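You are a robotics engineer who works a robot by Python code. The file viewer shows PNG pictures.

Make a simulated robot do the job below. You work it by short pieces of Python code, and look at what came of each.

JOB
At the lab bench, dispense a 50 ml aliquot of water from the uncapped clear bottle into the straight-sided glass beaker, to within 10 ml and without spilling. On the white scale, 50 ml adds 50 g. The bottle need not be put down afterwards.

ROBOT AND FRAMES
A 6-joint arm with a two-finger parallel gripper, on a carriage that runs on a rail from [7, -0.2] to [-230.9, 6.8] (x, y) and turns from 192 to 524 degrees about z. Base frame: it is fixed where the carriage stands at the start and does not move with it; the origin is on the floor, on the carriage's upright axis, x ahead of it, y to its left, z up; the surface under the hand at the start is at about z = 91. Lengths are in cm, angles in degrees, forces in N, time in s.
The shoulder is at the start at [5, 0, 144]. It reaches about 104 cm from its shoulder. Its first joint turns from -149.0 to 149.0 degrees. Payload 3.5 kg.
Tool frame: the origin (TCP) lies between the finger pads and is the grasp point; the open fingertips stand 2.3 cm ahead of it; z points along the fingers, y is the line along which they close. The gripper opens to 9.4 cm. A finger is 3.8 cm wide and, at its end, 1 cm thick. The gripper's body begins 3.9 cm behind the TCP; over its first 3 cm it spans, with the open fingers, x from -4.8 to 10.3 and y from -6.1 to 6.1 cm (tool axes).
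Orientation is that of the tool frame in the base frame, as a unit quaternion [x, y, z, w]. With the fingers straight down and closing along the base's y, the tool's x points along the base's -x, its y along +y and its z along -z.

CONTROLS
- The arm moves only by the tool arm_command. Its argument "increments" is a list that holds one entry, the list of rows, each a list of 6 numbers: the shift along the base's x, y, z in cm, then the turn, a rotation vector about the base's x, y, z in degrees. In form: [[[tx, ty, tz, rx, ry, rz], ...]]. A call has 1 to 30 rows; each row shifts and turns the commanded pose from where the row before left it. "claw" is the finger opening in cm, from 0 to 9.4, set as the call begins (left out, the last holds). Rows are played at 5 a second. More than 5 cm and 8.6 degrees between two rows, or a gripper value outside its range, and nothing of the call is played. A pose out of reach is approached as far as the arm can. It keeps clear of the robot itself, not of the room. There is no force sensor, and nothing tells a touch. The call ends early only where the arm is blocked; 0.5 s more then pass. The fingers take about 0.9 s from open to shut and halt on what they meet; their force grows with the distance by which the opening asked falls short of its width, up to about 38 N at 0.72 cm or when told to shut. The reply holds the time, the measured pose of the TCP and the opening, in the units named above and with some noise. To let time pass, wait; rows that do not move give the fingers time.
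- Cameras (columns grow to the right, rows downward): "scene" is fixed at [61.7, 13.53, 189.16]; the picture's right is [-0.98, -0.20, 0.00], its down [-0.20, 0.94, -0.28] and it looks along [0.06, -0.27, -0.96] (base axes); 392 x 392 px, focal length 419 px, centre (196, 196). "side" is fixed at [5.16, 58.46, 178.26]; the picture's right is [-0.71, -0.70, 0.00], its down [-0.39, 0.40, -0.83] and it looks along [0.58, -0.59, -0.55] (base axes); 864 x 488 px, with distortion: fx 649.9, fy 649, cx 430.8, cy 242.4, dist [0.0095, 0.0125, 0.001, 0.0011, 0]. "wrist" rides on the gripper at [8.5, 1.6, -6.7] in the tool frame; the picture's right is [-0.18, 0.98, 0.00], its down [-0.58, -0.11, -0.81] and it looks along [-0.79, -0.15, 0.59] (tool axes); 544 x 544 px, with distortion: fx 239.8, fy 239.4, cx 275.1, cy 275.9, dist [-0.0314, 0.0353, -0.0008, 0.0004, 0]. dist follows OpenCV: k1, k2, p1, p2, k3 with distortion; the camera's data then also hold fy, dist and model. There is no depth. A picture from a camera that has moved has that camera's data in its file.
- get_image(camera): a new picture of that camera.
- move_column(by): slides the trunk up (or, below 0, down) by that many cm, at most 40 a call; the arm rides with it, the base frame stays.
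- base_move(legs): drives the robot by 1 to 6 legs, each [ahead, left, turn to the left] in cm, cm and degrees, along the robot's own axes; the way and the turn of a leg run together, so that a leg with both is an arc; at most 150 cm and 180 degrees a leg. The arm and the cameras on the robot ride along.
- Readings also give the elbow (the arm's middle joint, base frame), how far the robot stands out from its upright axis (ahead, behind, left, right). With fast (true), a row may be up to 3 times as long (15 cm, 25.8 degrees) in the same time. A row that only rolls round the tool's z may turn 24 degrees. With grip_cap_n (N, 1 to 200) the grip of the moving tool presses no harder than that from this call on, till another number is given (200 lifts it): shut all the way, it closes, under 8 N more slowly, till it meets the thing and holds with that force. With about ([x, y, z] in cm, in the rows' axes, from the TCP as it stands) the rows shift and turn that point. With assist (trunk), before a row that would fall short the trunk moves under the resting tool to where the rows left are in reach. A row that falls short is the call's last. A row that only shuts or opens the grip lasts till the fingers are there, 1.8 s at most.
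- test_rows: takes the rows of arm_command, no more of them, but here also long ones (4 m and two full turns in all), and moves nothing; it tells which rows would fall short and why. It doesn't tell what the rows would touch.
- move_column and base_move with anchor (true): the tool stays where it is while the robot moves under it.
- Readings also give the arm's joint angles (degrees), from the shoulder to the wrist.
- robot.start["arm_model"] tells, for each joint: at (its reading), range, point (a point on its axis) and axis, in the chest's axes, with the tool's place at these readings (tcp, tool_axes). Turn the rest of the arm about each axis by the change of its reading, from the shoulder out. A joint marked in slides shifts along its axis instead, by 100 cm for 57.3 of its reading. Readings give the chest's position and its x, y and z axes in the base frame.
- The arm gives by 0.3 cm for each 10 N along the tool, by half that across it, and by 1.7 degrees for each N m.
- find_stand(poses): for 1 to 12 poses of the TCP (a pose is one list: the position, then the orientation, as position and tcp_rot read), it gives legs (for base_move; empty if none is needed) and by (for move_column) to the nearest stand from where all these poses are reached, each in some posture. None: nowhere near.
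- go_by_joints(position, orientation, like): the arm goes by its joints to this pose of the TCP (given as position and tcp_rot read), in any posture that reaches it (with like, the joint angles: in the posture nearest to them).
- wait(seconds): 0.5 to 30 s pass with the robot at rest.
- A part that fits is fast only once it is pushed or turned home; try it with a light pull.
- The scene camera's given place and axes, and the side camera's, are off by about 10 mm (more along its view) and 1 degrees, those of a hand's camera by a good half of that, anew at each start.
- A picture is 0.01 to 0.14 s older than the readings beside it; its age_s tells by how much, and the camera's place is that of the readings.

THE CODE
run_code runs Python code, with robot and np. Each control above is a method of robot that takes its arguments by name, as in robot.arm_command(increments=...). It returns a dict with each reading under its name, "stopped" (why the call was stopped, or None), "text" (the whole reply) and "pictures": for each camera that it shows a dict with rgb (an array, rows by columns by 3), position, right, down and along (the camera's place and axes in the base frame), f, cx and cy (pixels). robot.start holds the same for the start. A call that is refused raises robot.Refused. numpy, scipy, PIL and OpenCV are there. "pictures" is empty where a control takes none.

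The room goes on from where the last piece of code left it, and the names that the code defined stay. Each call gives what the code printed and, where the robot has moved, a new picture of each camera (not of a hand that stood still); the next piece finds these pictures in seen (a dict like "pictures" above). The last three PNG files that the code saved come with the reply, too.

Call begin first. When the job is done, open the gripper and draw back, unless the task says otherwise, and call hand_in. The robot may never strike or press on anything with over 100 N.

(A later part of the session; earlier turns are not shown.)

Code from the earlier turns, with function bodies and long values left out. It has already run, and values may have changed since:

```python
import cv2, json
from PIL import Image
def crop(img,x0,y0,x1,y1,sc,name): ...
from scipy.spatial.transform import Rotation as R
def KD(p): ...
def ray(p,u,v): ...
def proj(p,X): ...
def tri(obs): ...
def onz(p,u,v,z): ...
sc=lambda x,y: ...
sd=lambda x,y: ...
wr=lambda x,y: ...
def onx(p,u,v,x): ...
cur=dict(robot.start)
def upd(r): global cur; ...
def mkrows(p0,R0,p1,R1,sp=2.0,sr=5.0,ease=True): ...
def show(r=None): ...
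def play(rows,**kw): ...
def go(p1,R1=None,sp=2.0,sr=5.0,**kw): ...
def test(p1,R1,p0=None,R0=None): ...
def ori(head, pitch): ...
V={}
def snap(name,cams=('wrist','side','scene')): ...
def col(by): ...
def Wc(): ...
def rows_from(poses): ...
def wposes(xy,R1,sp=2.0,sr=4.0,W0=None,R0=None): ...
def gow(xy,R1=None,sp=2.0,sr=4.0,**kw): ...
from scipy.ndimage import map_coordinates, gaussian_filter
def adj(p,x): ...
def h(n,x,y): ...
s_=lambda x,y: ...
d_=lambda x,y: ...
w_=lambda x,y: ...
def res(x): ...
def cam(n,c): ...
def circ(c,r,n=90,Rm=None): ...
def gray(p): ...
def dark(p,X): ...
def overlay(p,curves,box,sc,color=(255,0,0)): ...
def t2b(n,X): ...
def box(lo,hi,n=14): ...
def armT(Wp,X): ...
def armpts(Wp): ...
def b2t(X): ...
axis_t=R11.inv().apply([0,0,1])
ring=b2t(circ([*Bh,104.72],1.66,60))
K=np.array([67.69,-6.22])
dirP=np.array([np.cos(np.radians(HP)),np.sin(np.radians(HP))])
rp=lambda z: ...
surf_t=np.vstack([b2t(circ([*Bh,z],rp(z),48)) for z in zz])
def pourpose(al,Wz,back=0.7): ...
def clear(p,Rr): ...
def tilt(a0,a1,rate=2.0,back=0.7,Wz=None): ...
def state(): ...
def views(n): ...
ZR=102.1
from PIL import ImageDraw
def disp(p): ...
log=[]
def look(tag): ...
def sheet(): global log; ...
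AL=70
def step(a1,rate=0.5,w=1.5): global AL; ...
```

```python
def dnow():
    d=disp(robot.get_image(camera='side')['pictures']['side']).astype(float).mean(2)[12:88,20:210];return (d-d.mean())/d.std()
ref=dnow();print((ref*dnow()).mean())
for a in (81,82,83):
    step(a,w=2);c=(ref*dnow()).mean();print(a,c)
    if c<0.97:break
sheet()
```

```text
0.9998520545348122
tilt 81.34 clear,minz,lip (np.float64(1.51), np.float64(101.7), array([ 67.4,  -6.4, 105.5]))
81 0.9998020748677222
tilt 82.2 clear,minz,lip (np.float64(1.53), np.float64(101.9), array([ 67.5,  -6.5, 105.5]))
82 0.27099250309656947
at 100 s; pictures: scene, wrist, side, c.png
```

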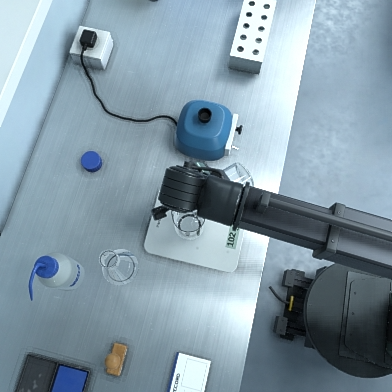

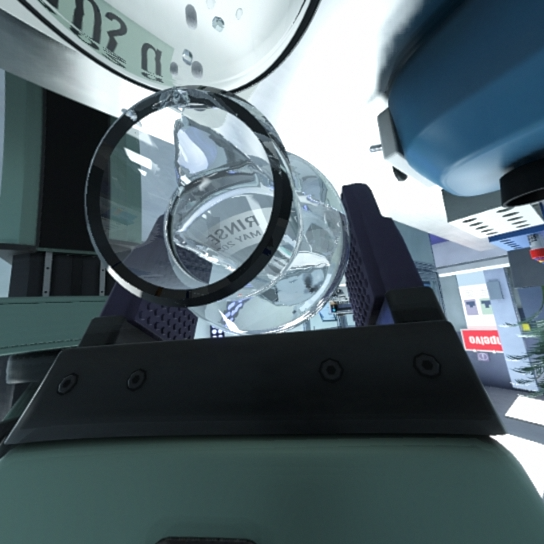

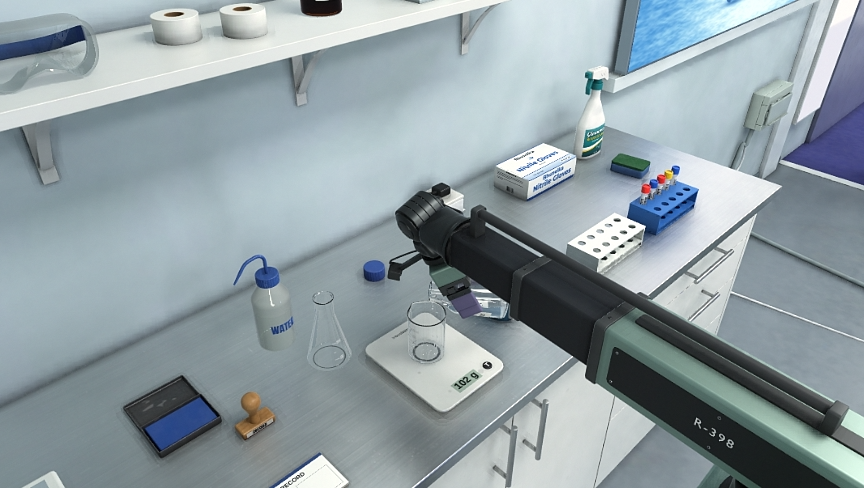

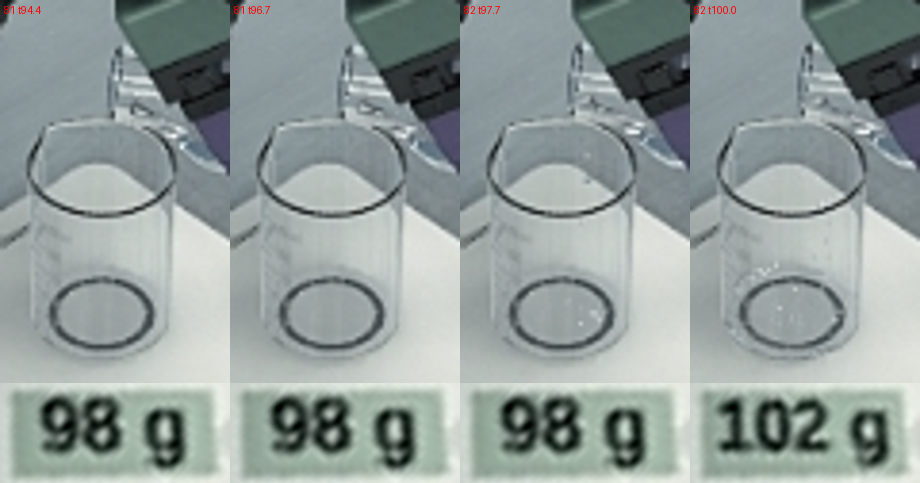

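```python
look('before')
play([[*(0.1*dirP),0,0,0,0]]*4)
step(83,w=1.0);step(84,w=1.5);upd(robot.wait(seconds=1.5));look(f't{cur["time"]}');sheet()
```

```text
tilt 83.14 clear,minz,lip (np.float64(1.54), np.float64(102.3), array([ 67.9,  -6.1, 105.7]))
tilt 83.84 clear,minz,lip (np.float64(1.6), np.float64(102.5), array([ 67.8,  -6. , 105.7]))
at 111 s; pictures: scene, wrist, side, c.png
```

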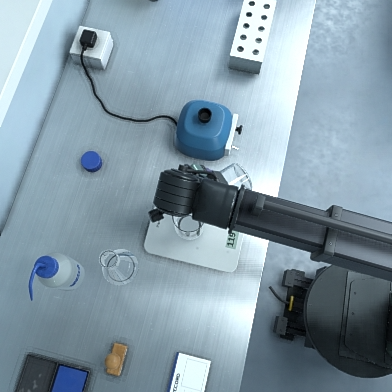

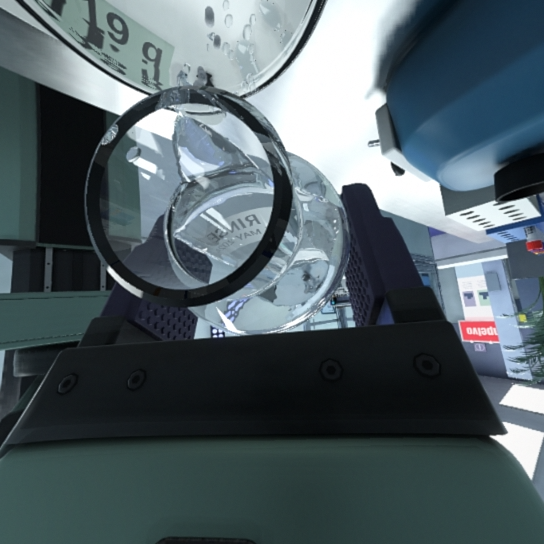

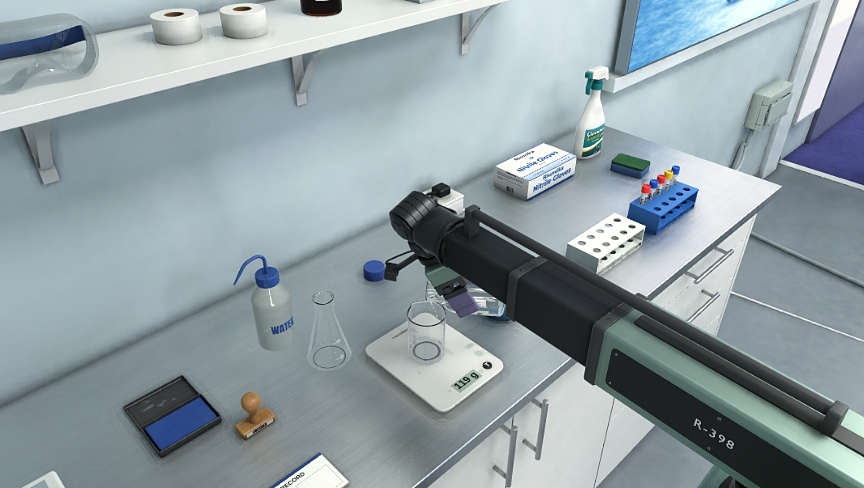

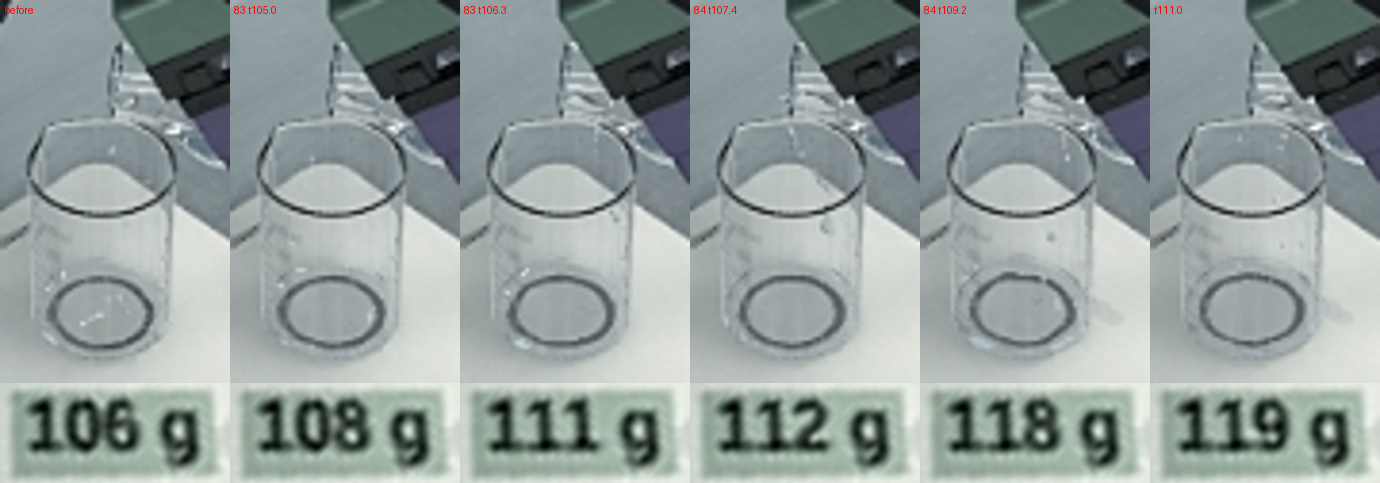

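```python
old=dict(seen)
play(tilt(84,79,2.0));AL=79
upd(robot.wait(seconds=1));state();snap('16')
A=np.array(Image.fromarray(old['side']['rgb']).crop((390,270,520,400)).resize((910,910),Image.BICUBIC))
Bq=np.array(Image.fromarray(V['16']['side']['rgb']).crop((390,270,520,400)).resize((910,910),Image.BICUBIC))
Image.fromarray(np.hstack([A,Bq])).save('a.png')
A=np.array(Image.fromarray(old['wrist']['rgb']).crop((60,0,360,300)).resize((900,900),Image.BICUBIC))
Bq=np.array(Image.fromarray(V['16']['wrist']['rgb']).crop((60,0,360,300)).resize((900,900),Image.BICUBIC))
Image.fromarray(np.hstack([A,Bq])).save('b.png')
```

```text
tilt 79.16 clear,minz,lip (np.float64(1.05), np.float64(101.2), array([ 68. ,  -6.1, 105.5]))
at 116 s; pictures: scene, wrist, side, a.png, b.png
```

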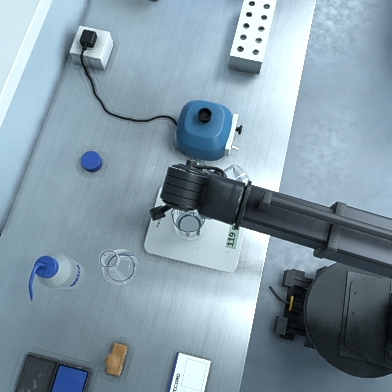

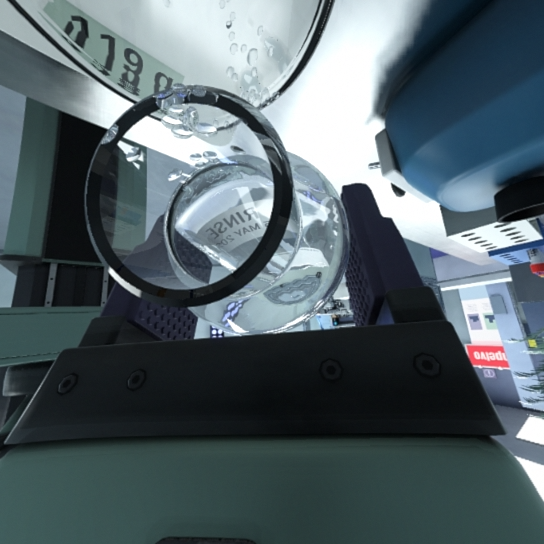

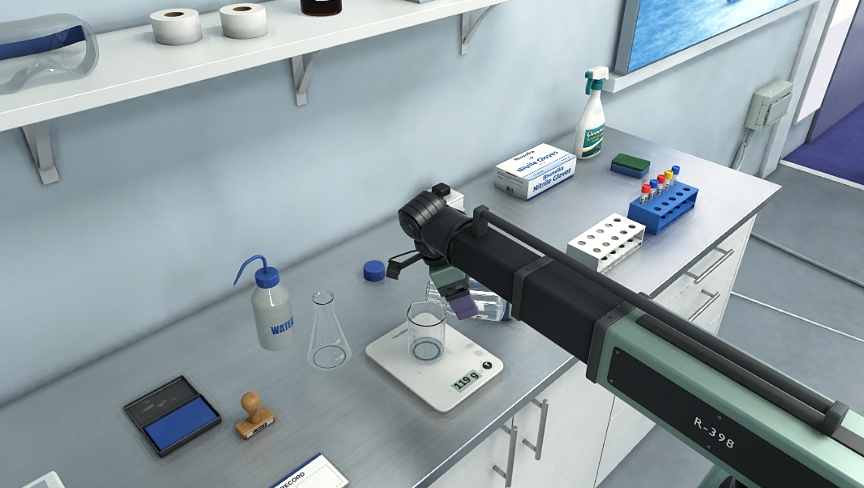

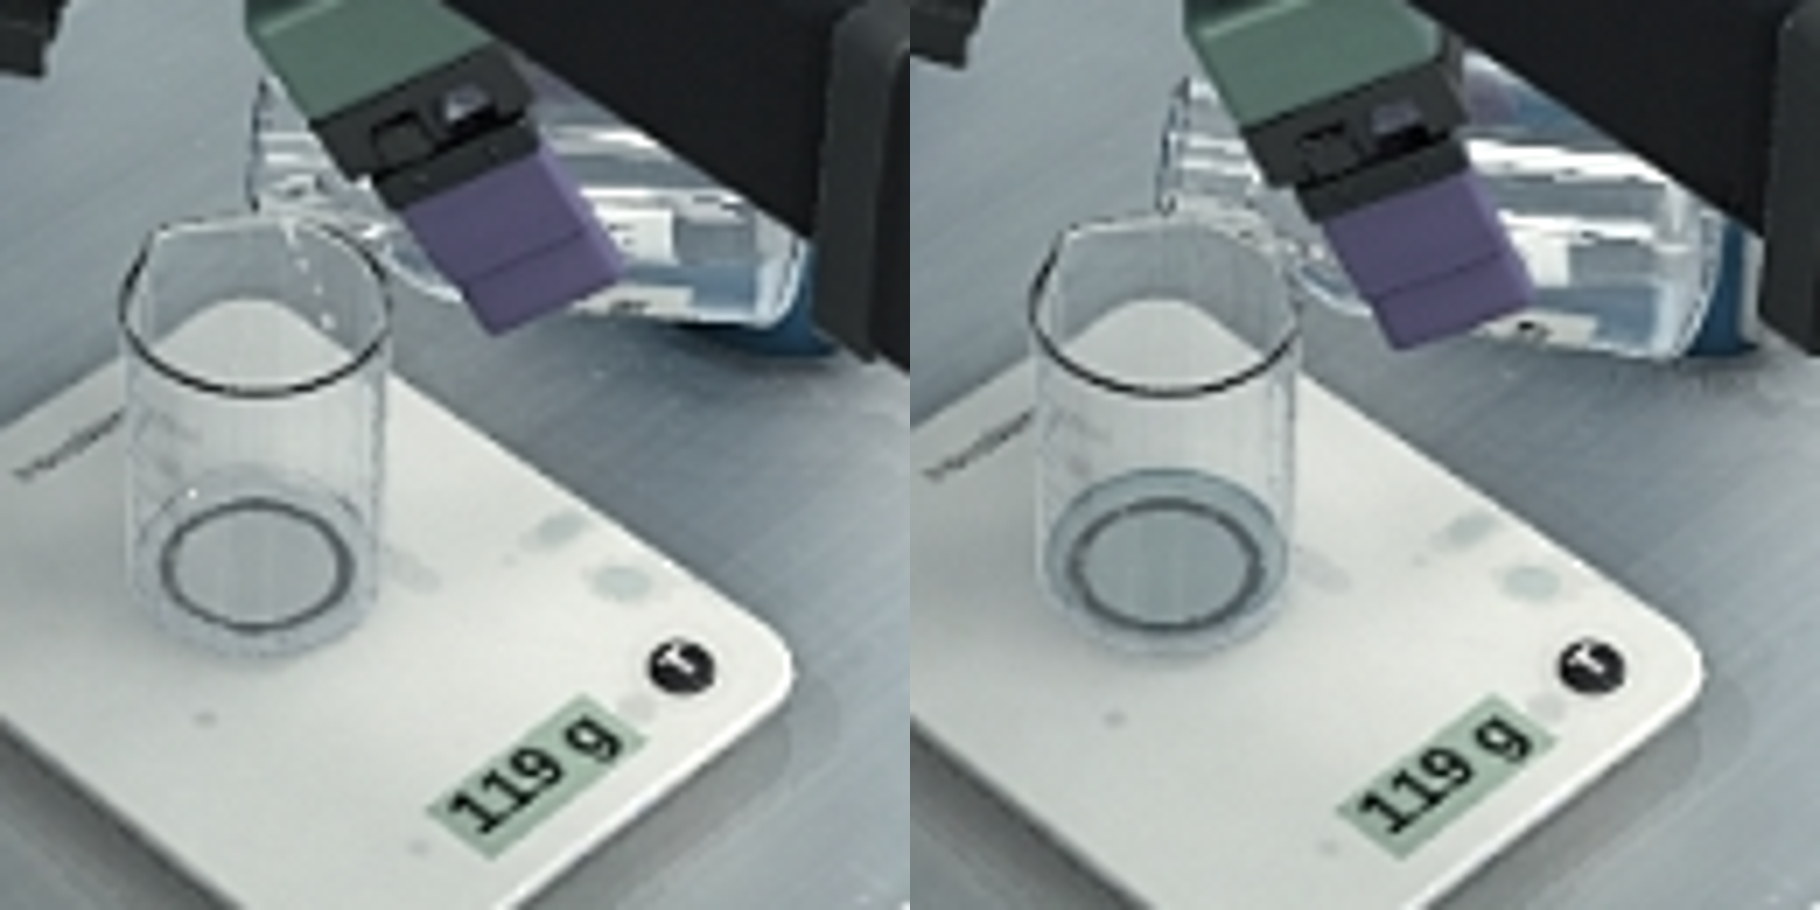

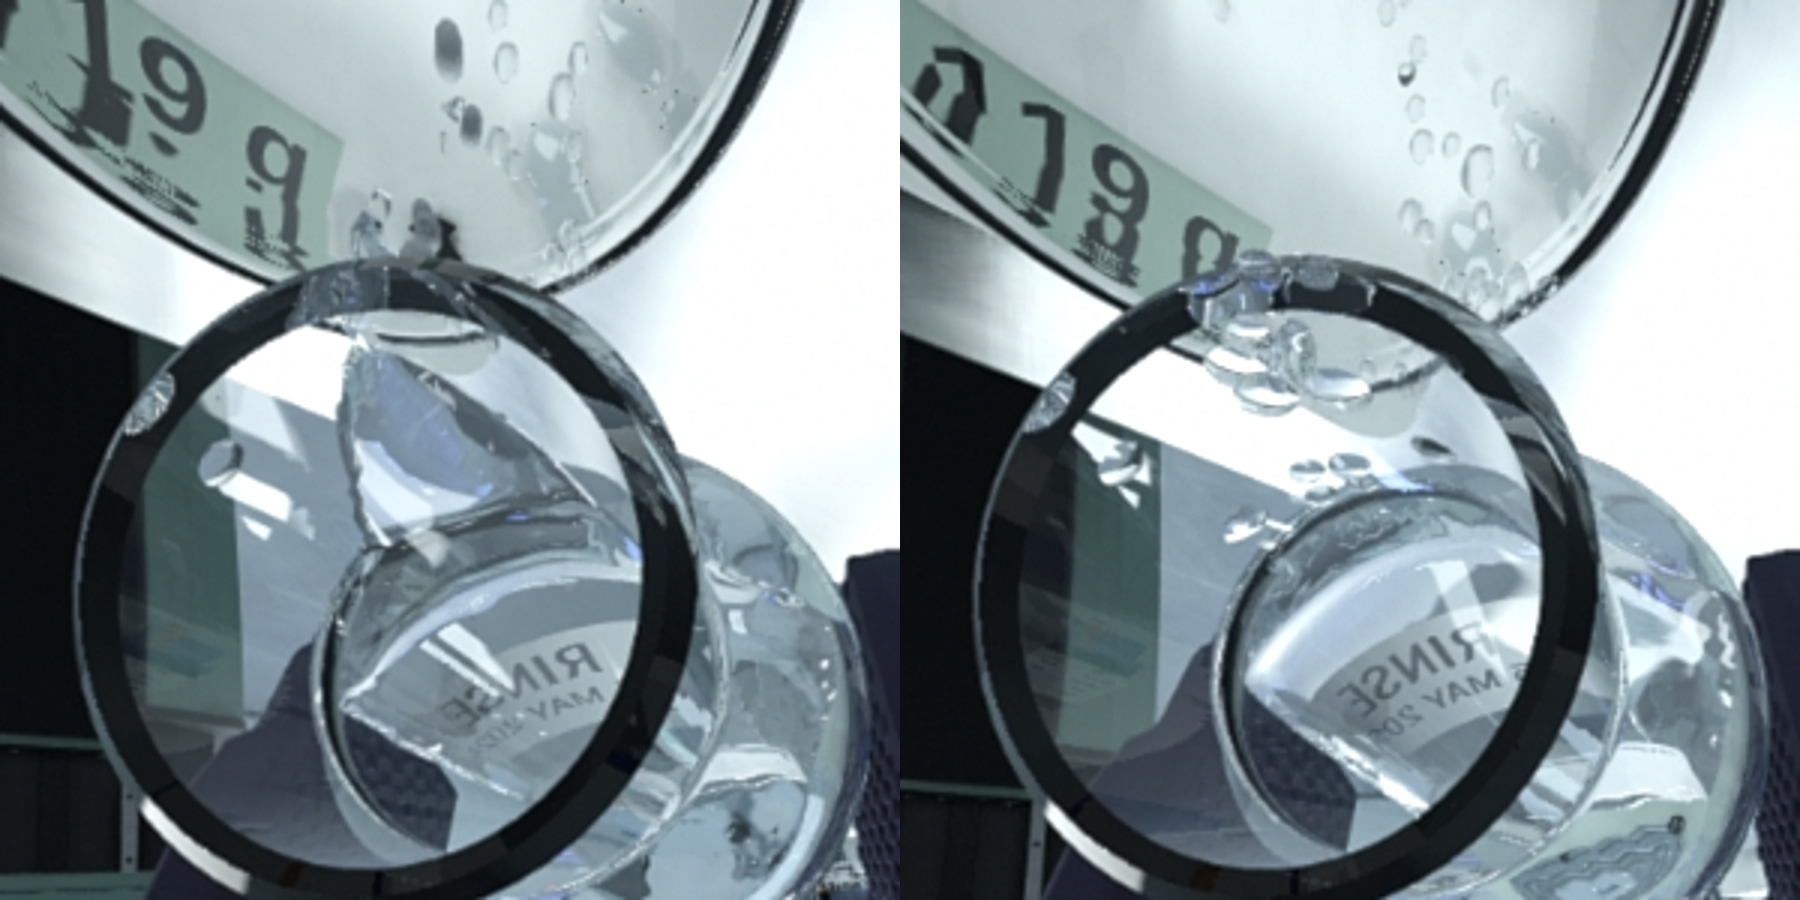

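```python
latP=np.array([-dirP[1],dirP[0]])
S=cam('16','side')
for x,y in [(565,525),(535,538),(620,580),(512,558),(425,578),(395,560)]:
    X=onz(S,390+x/7,270+y/7,92.95);print(X,((X[:2]-K)@dirP).round(1),((X[:2]-K)@latP).round(1))
a=V['15']['side']['rgb'].astype(float);b=V['16']['side']['rgb'].astype(float);a0=V['13']['side']['rgb'].astype(float)
d=np.clip(128+5*(gaussian_filter(b.mean(2),.6)-gaussian_filter(a0.mean(2),.6)),0,255).astype(np.uint8)
Image.fromarray(d).crop((380,280,560,420)).resize((1080,840),Image.BICUBIC).save('a.png')
rim2=circ([*K,ZR],3.3,200)
ims=[overlay(cam(n,'wrist'),[rim2,t2b(n,ring)],(0,0,400,240),2.4) for n in ('14','15','16')]
Image.fromarray(np.vstack(ims)).save('b.png')
Image.fromarray(overlay(cam('16','side'),[t2b('16',surf_t[np.abs(surf_t[:,1])<0.3]),rim2],(400,270,480,330),14)).save('c.png')
```

```text
[ 62.99 -13.4   92.95] -8.4 -1.8
[ 63.23 -12.44  92.95] -7.6 -1.2
[ 60.52 -12.82  92.95] -9.7 0.4
[ 63.15 -11.42  92.95] -6.9 -0.5
[64.29 -9.2  92.95] -4.5 0.3
[65.33 -9.14 92.95] -3.7 -0.4
at 116 s; pictures: a.png, b.png, c.png
```

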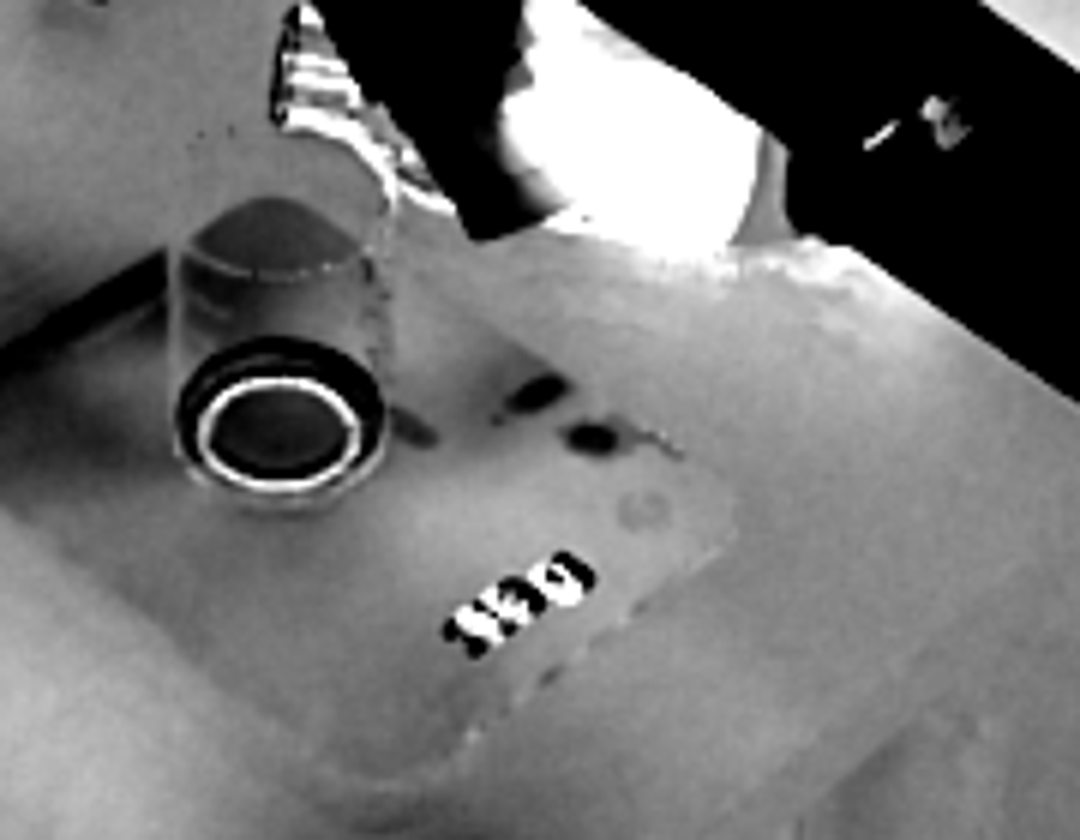

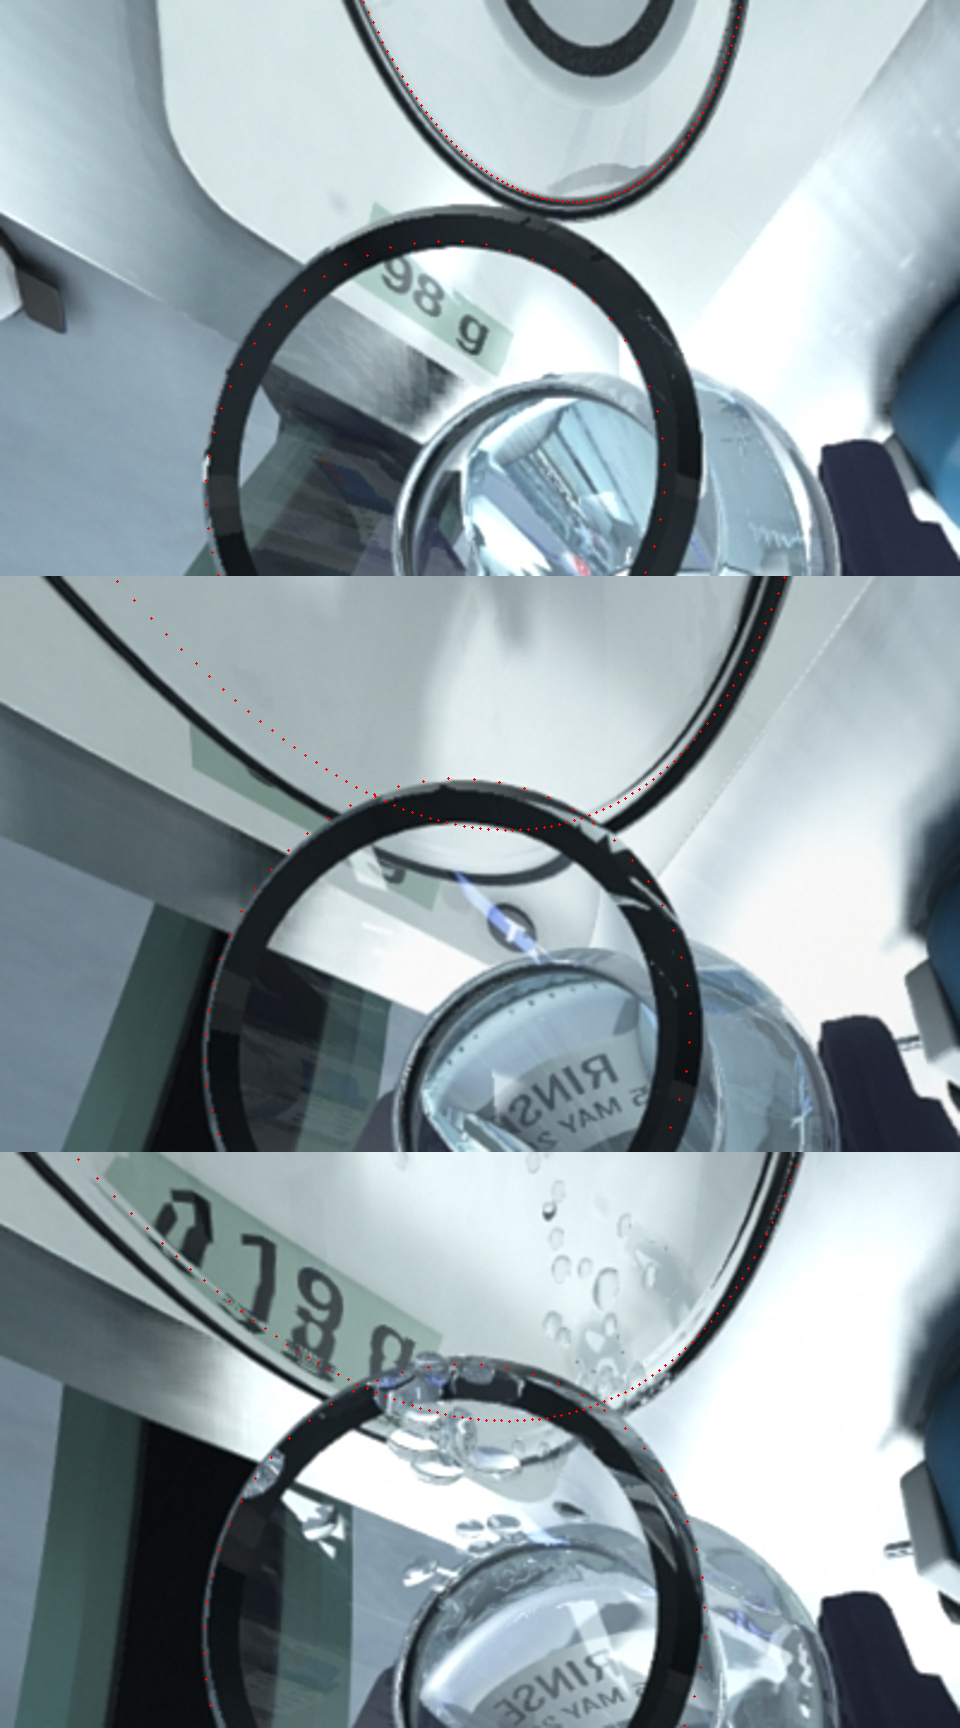

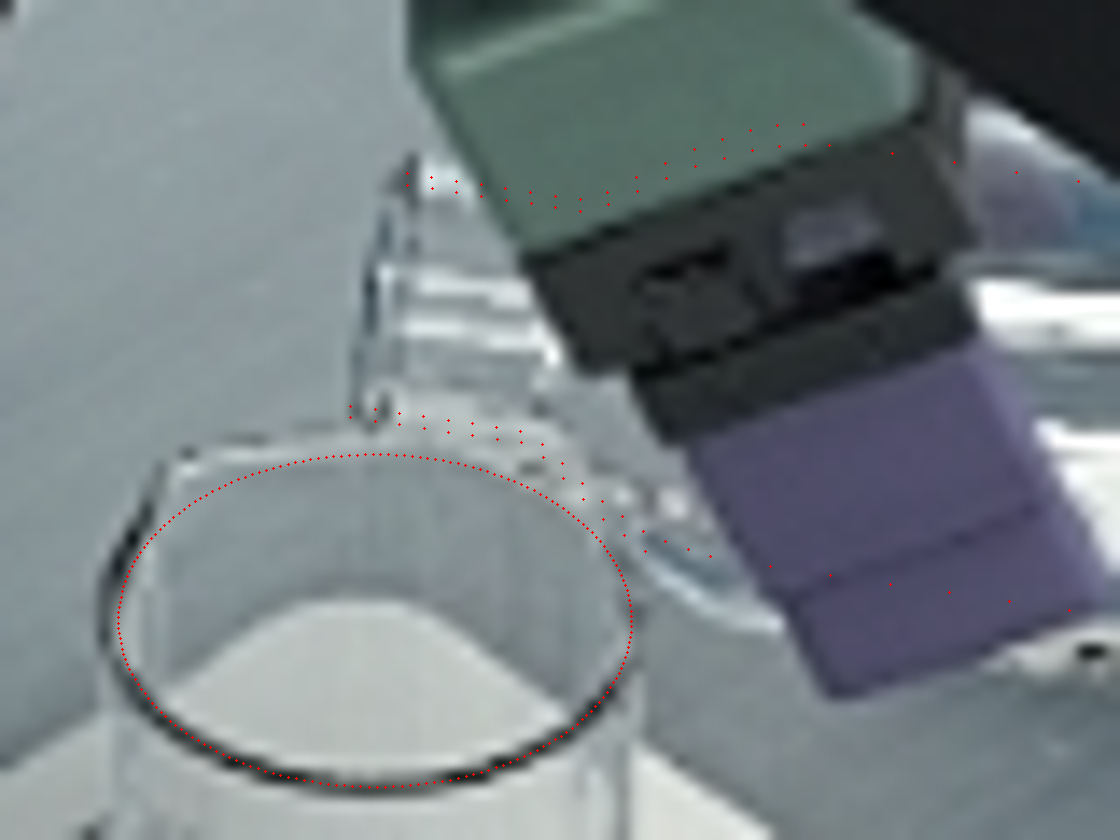

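```python
def sim(seq,kf,slope,off,res0):
    t=np.arange(0,len(seq)*0.2+1.5,0.01);a=np.interp(t-0.1,np.arange(len(seq))*0.2,seq);x=a[0];out=0;Q=[]
    for ai in a:
        x+=(ai-x)*0.01/0.15
        ve=res0+slope*(x-84)-out
        q=kf*0.0085*((ve+off)**2-off**2) if ve>0 else 0
        out+=q*0.01;Q.append(q)
    return out,np.array(Q)
ens=[(kf,sl,off,r0) for kf in (0.6,1,1.7) for sl in (8,9.5) for off,r0 in ((16,0.5),(6,5))]
seqs={'a':[82.5,85,87.5,88.5,88.9,89.3,89.7,90.1,90.5,86.5,82.5],
'b':[82.5,85.5,88.5,89.3,89.8,90.3,90.8,91.2,87,82.5],
'c':[82.5,85,87.5,88.3,88.6,88.9,89.2,89.5,89.8,90,86,82.5],
'd':[82.5,85.5,88,89,89.4,89.7,90,90.3,90.5,86.5,82.5]}
for k,s in seqs.items():
    r=[sim(s,*e) for e in ens];print(k,[round(o) for o,_ in r],'peak',[round(q.max()) for _,q in r][::2])
print(sim(seqs['d'],1,9,16,.5)[1][::10].round())
rimp=circ([*K,ZR],3.55,120)
for back in (0,-0.5,-0.9,-1.3):
    for Wz in (122.66,122.2,121.8):
        print(back,Wz,[(clear(*pourpose(al,Wz,back)[:2])[0].item(),clear(*pourpose(al,Wz,back)[:2])[2][2].item()) for al in (79,82.5,90)])
```

```text
a [16, 14, 20, 18, 22, 20, 27, 25, 29, 27, 35, 33] peak [13, 16, 17, 21, 24, 30]
b [17, 15, 21, 19, 24, 22, 29, 27, 31, 29, 38, 36] peak [16, 20, 21, 27, 29, 37]
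c [16, 15, 20, 18, 22, 20, 27, 25, 29, 27, 35, 33] peak [11, 14, 15, 19, 22, 28]
d [17, 15, 21, 20, 23, 22, 29, 27, 31, 29, 38, 35] peak [13, 17, 19, 24, 27, 34]
[ 0.  0.  0.  0.  4.  9. 14. 19. 21. 22. 22. 22. 21. 21. 20. 20. 19. 18.
 13.  6.  0.  0.  0.  0.  0.  0.  0.  0.  0.  0.  0.  0.  0.  0.  0.  0.
  0.]
0 122.66 [(1.23, 105.7), (1.56, 105.7), (2.48, 106.1)]
0 122.2 [(0.82, 105.2), (1.15, 105.3), (2.05, 105.6)]
0 121.8 [(0.49, 104.8), (0.8, 104.9), (1.68, 105.2)]
-0.5 122.66 [(1.04, 105.7), (1.39, 105.7), (2.35, 106.1)]
-0.5 122.2 [(0.61, 105.2), (0.96, 105.3), (1.9, 105.6)]
-0.5 121.8 [(0.28, 104.8), (0.59, 104.9), (1.51, 105.2)]
-0.9 122.66 [(0.89, 105.7), (1.26, 105.7), (2.26, 106.1)]
-0.9 122.2 [(0.45, 105.2), (0.82, 105.3), (1.82, 105.6)]
-0.9 121.8 [(0.15, 104.8), (0.47, 104.9), (1.42, 105.2)]
-1.3 122.66 [(0.88, 105.7), (1.22, 105.7), (2.2, 106.1)]
-1.3 122.2 [(0.49, 105.2), (0.77, 105.3), (1.74, 105.6)]
-1.3 121.8 [(0.19, 104.8), (0.37, 104.9), (1.34, 105.2)]
at 116 s; pictures: none, as the robot has not moved
```

```python
ZR=102.25;rimp=circ([*K,ZR],3.55,120)
step(82.5,0.7,w=0.5)
play([[*(0.1*dirP),0,0,0,0]]*2)
col(121.95-cur['chest position'][2]);upd(robot.wait(seconds=1));state();look('low');sheet();snap('17')
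seq=seqs['d']
rowsP=rows_from([pourpose(a,Wc()[2])[:2] for a in seq])
print(np.round(rowsP,2));print(robot.test_rows(increments=[rowsP])['text'])
Image.fromarray(overlay(cam('17','side'),[t2b('17',surf_t[np.abs(surf_t[:,1])<0.3]),rimp],(400,270,480,330),12)).save('a.png')
```

```text
tilt 82.71 clear,minz,lip (np.float64(1.38), np.float64(102.2), array([ 67.7,  -6.1, 105.7]))
t 119.9 p [63.32, -10.57, 106.79] q [0.897, 0.372, -0.22, 0.093] w 6.96 j [4.4, 0.0, 7.0, 6.9, -21.7, -107.5, 127.2] chest [0.04, 0.12, 121.88] stop None
tilt 82.71 clear,minz,lip (np.float64(0.69), np.float64(101.5), array([ 67.9,  -6. , 105.1]))
[[ 0.07  0.07  0.43 -2.12  2.12 -0.  ]
 [ 0.07  0.07  0.39 -1.77  1.77  0.  ]
 [ 0.03  0.03  0.16 -0.71  0.71  0.  ]
 [ 0.01  0.01  0.07 -0.28  0.28  0.  ]
 [ 0.01  0.01  0.05 -0.21  0.21  0.  ]
 [ 0.01  0.01  0.05 -0.21  0.21  0.  ]
 [ 0.01  0.01  0.05 -0.21  0.21 -0.  ]
 [ 0.01  0.01  0.03 -0.14  0.14 -0.  ]
 [-0.12 -0.12 -0.66  2.83 -2.83  0.  ]
 [-0.1  -0.1  -0.59  2.83 -2.83  0.  ]]
every row is in reach
at 121 s; pictures: scene, wrist, side, c.png, a.png
```

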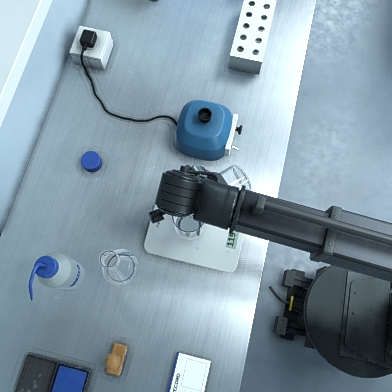

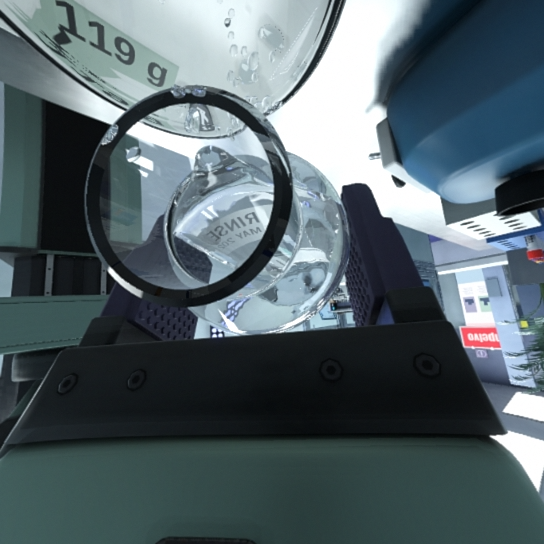

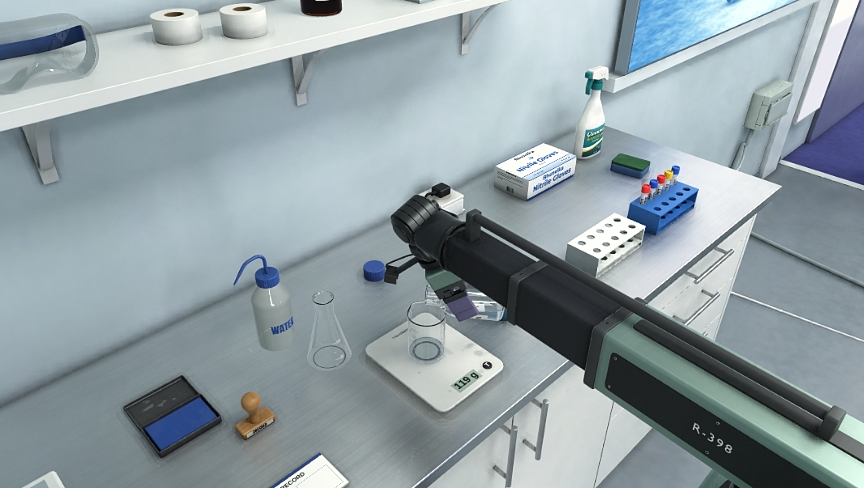

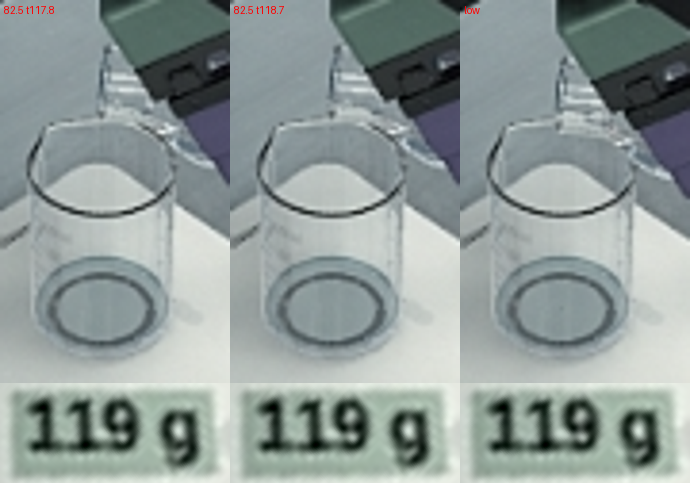

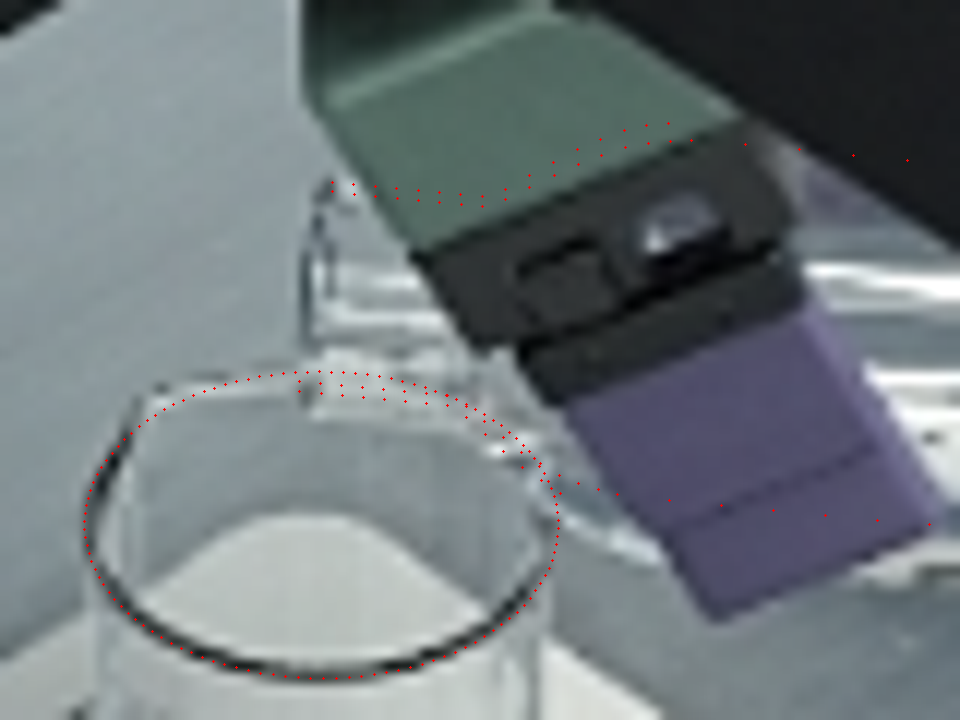

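```python
r=upd(robot.arm_command(increments=[rowsP]))
def tiltnow(): return float(np.degrees(np.arccos(R.from_quat(cur['tcp_rot']).apply(axis_t)[2])))
if tiltnow()>84.5:
    print('fallback',r['text']);play(tilt(tiltnow(),82.7,4))
show(r);look('after');upd(robot.wait(seconds=1));look('+1');upd(robot.wait(seconds=2));look('+3');state();sheet();snap('18')
A=np.array(Image.fromarray(V['17']['side']['rgb']).crop((360,280,520,420)).resize((880,770),Image.BICUBIC))
Bq=np.array(Image.fromarray(V['18']['side']['rgb']).crop((360,280,520,420)).resize((880,770),Image.BICUBIC))
Image.fromarray(np.hstack([A,Bq])).save('a.png')
```

```text
t 123.6 p [63.27, -10.48, 106.69] q [0.897, 0.372, -0.221, 0.092] w 6.95 j [4.3, 0.0, 7.0, 6.9, -21.8, -107.6, 127.3] chest [0.03, 0.11, 121.83] stop None
tilt 82.67 clear,minz,lip (np.float64(0.53), np.float64(101.4), array([ 67.9,  -5.9, 104.9]))
at 127 s; pictures: scene, wrist, side, c.png, a.png
```

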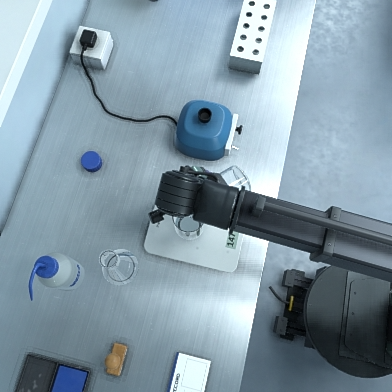

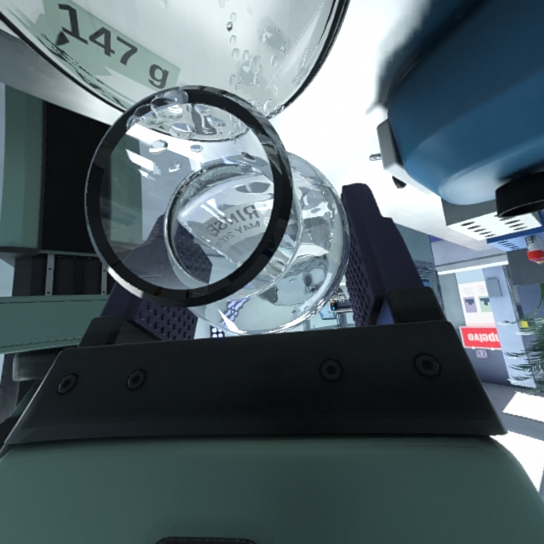

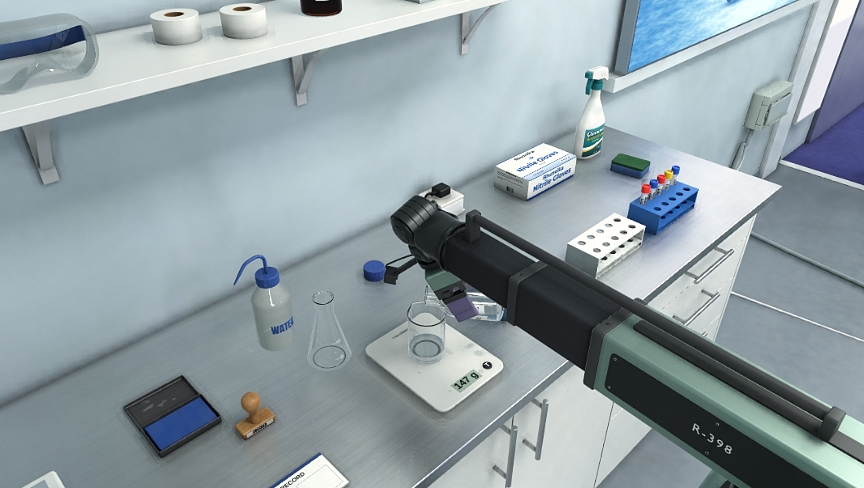

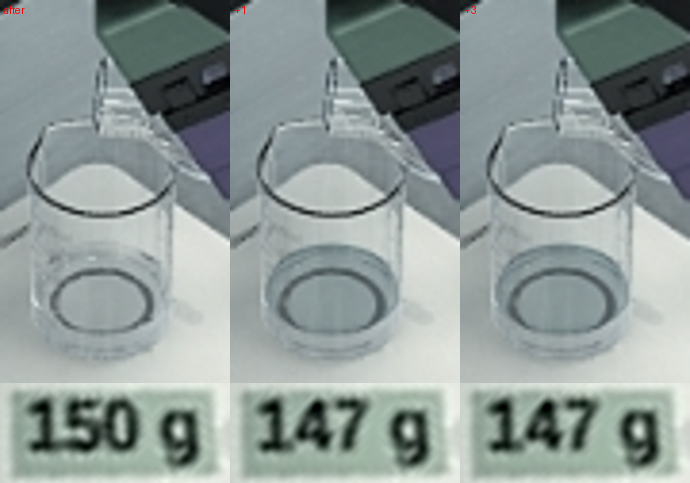

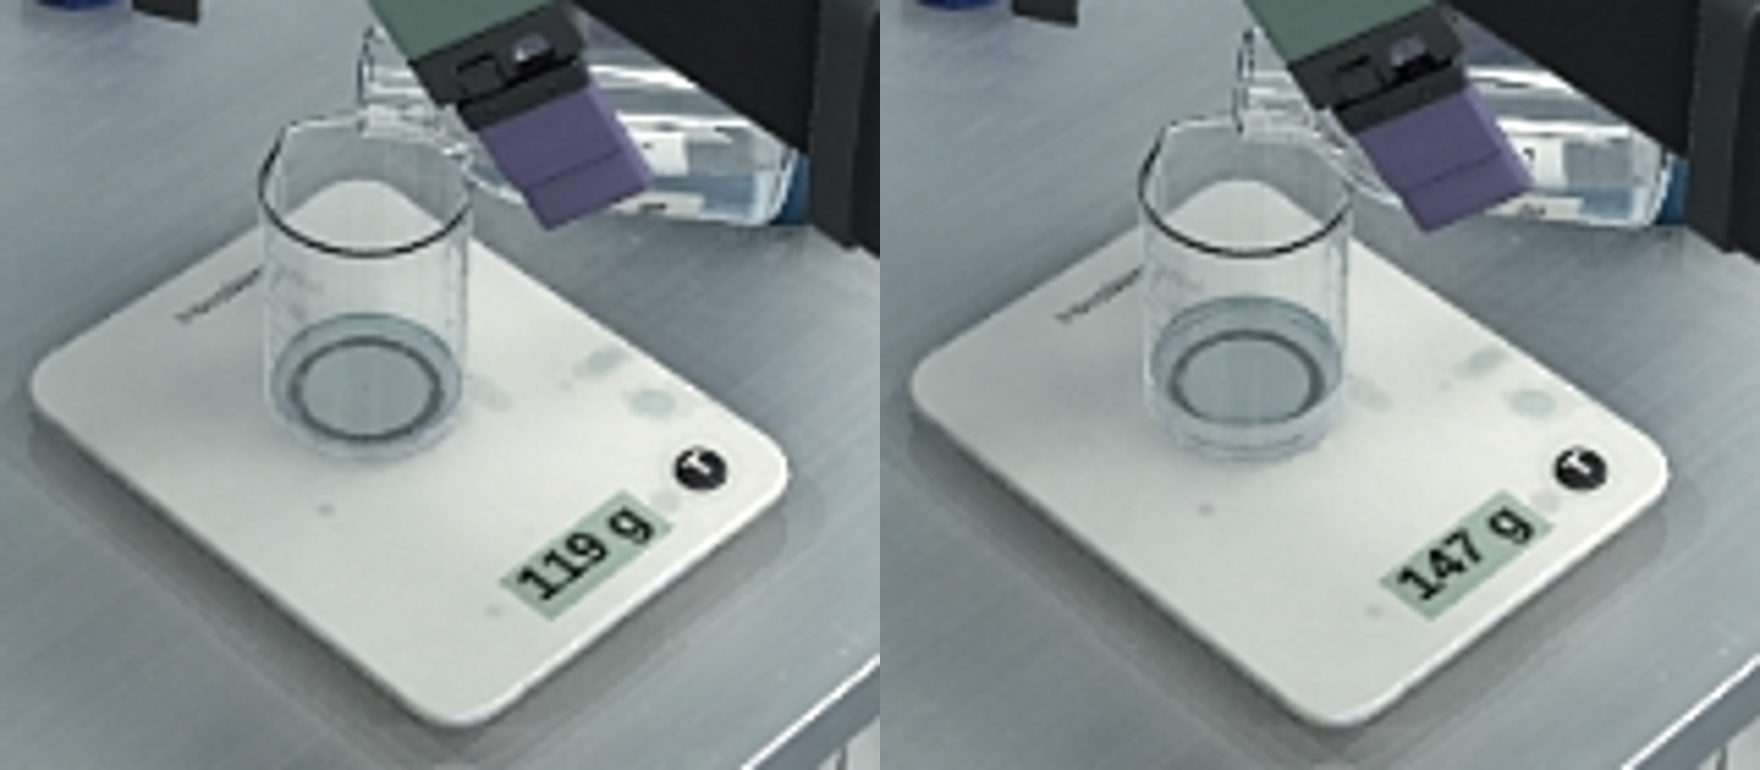

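```python
col(3.0)
play(tilt(82.5,62,1.5));state()
col(128.4-cur['chest position'][2])
show(play(tilt(62,0,2.8)));upd(robot.wait(seconds=1));state();snap('19')
Image.fromarray(V['19']['side']['rgb']).crop((360,160,560,420)).resize((900,1170),Image.BICUBIC).save('a.png')
ims=[np.array(Image.fromarray(V[n]['wrist']['rgb']).crop((60,60,380,360)).resize((640,600),Image.BICUBIC)) for n in ('11','19')]
Image.fromarray(np.hstack(ims)).save('b.png')
```

```text
t 128.0 p [63.29, -10.33, 109.56] q [0.897, 0.372, -0.22, 0.092] w 6.95 j [4.3, 0.0, 7.0, 6.9, -21.7, -107.6, 127.3] chest [0.03, 0.01, 125.01] stop None
tilt 61.94 clear,minz,lip (np.float64(2.02), np.float64(100.6), array([ 67.9,  -5.9, 108.6]))
t 133.5 p [63.05, -10.64, 111.31] q [0.922, 0.382, -0.054, 0.026] w 6.95 j [8.7, 0.0, 5.8, 5.8, -5.8, -93.9, 126.1] chest [0.1, 0.14, 128.45] stop None
t 140.8 p [66.06, -7.78, 118.43] q [0.818, 0.34, 0.427, -0.179] w 6.95 j [19.2, 0.0, 4.1, 4.0, 52.5, -69.2, 105.4] chest [0.01, 0.06, 128.16] stop None
tilt 0.17 clear,minz,lip (np.float64(8.68), np.float64(110.9), array([ 67.9,  -6. , 124.7]))
at 142 s; pictures: scene, wrist, side, a.png, b.png
```

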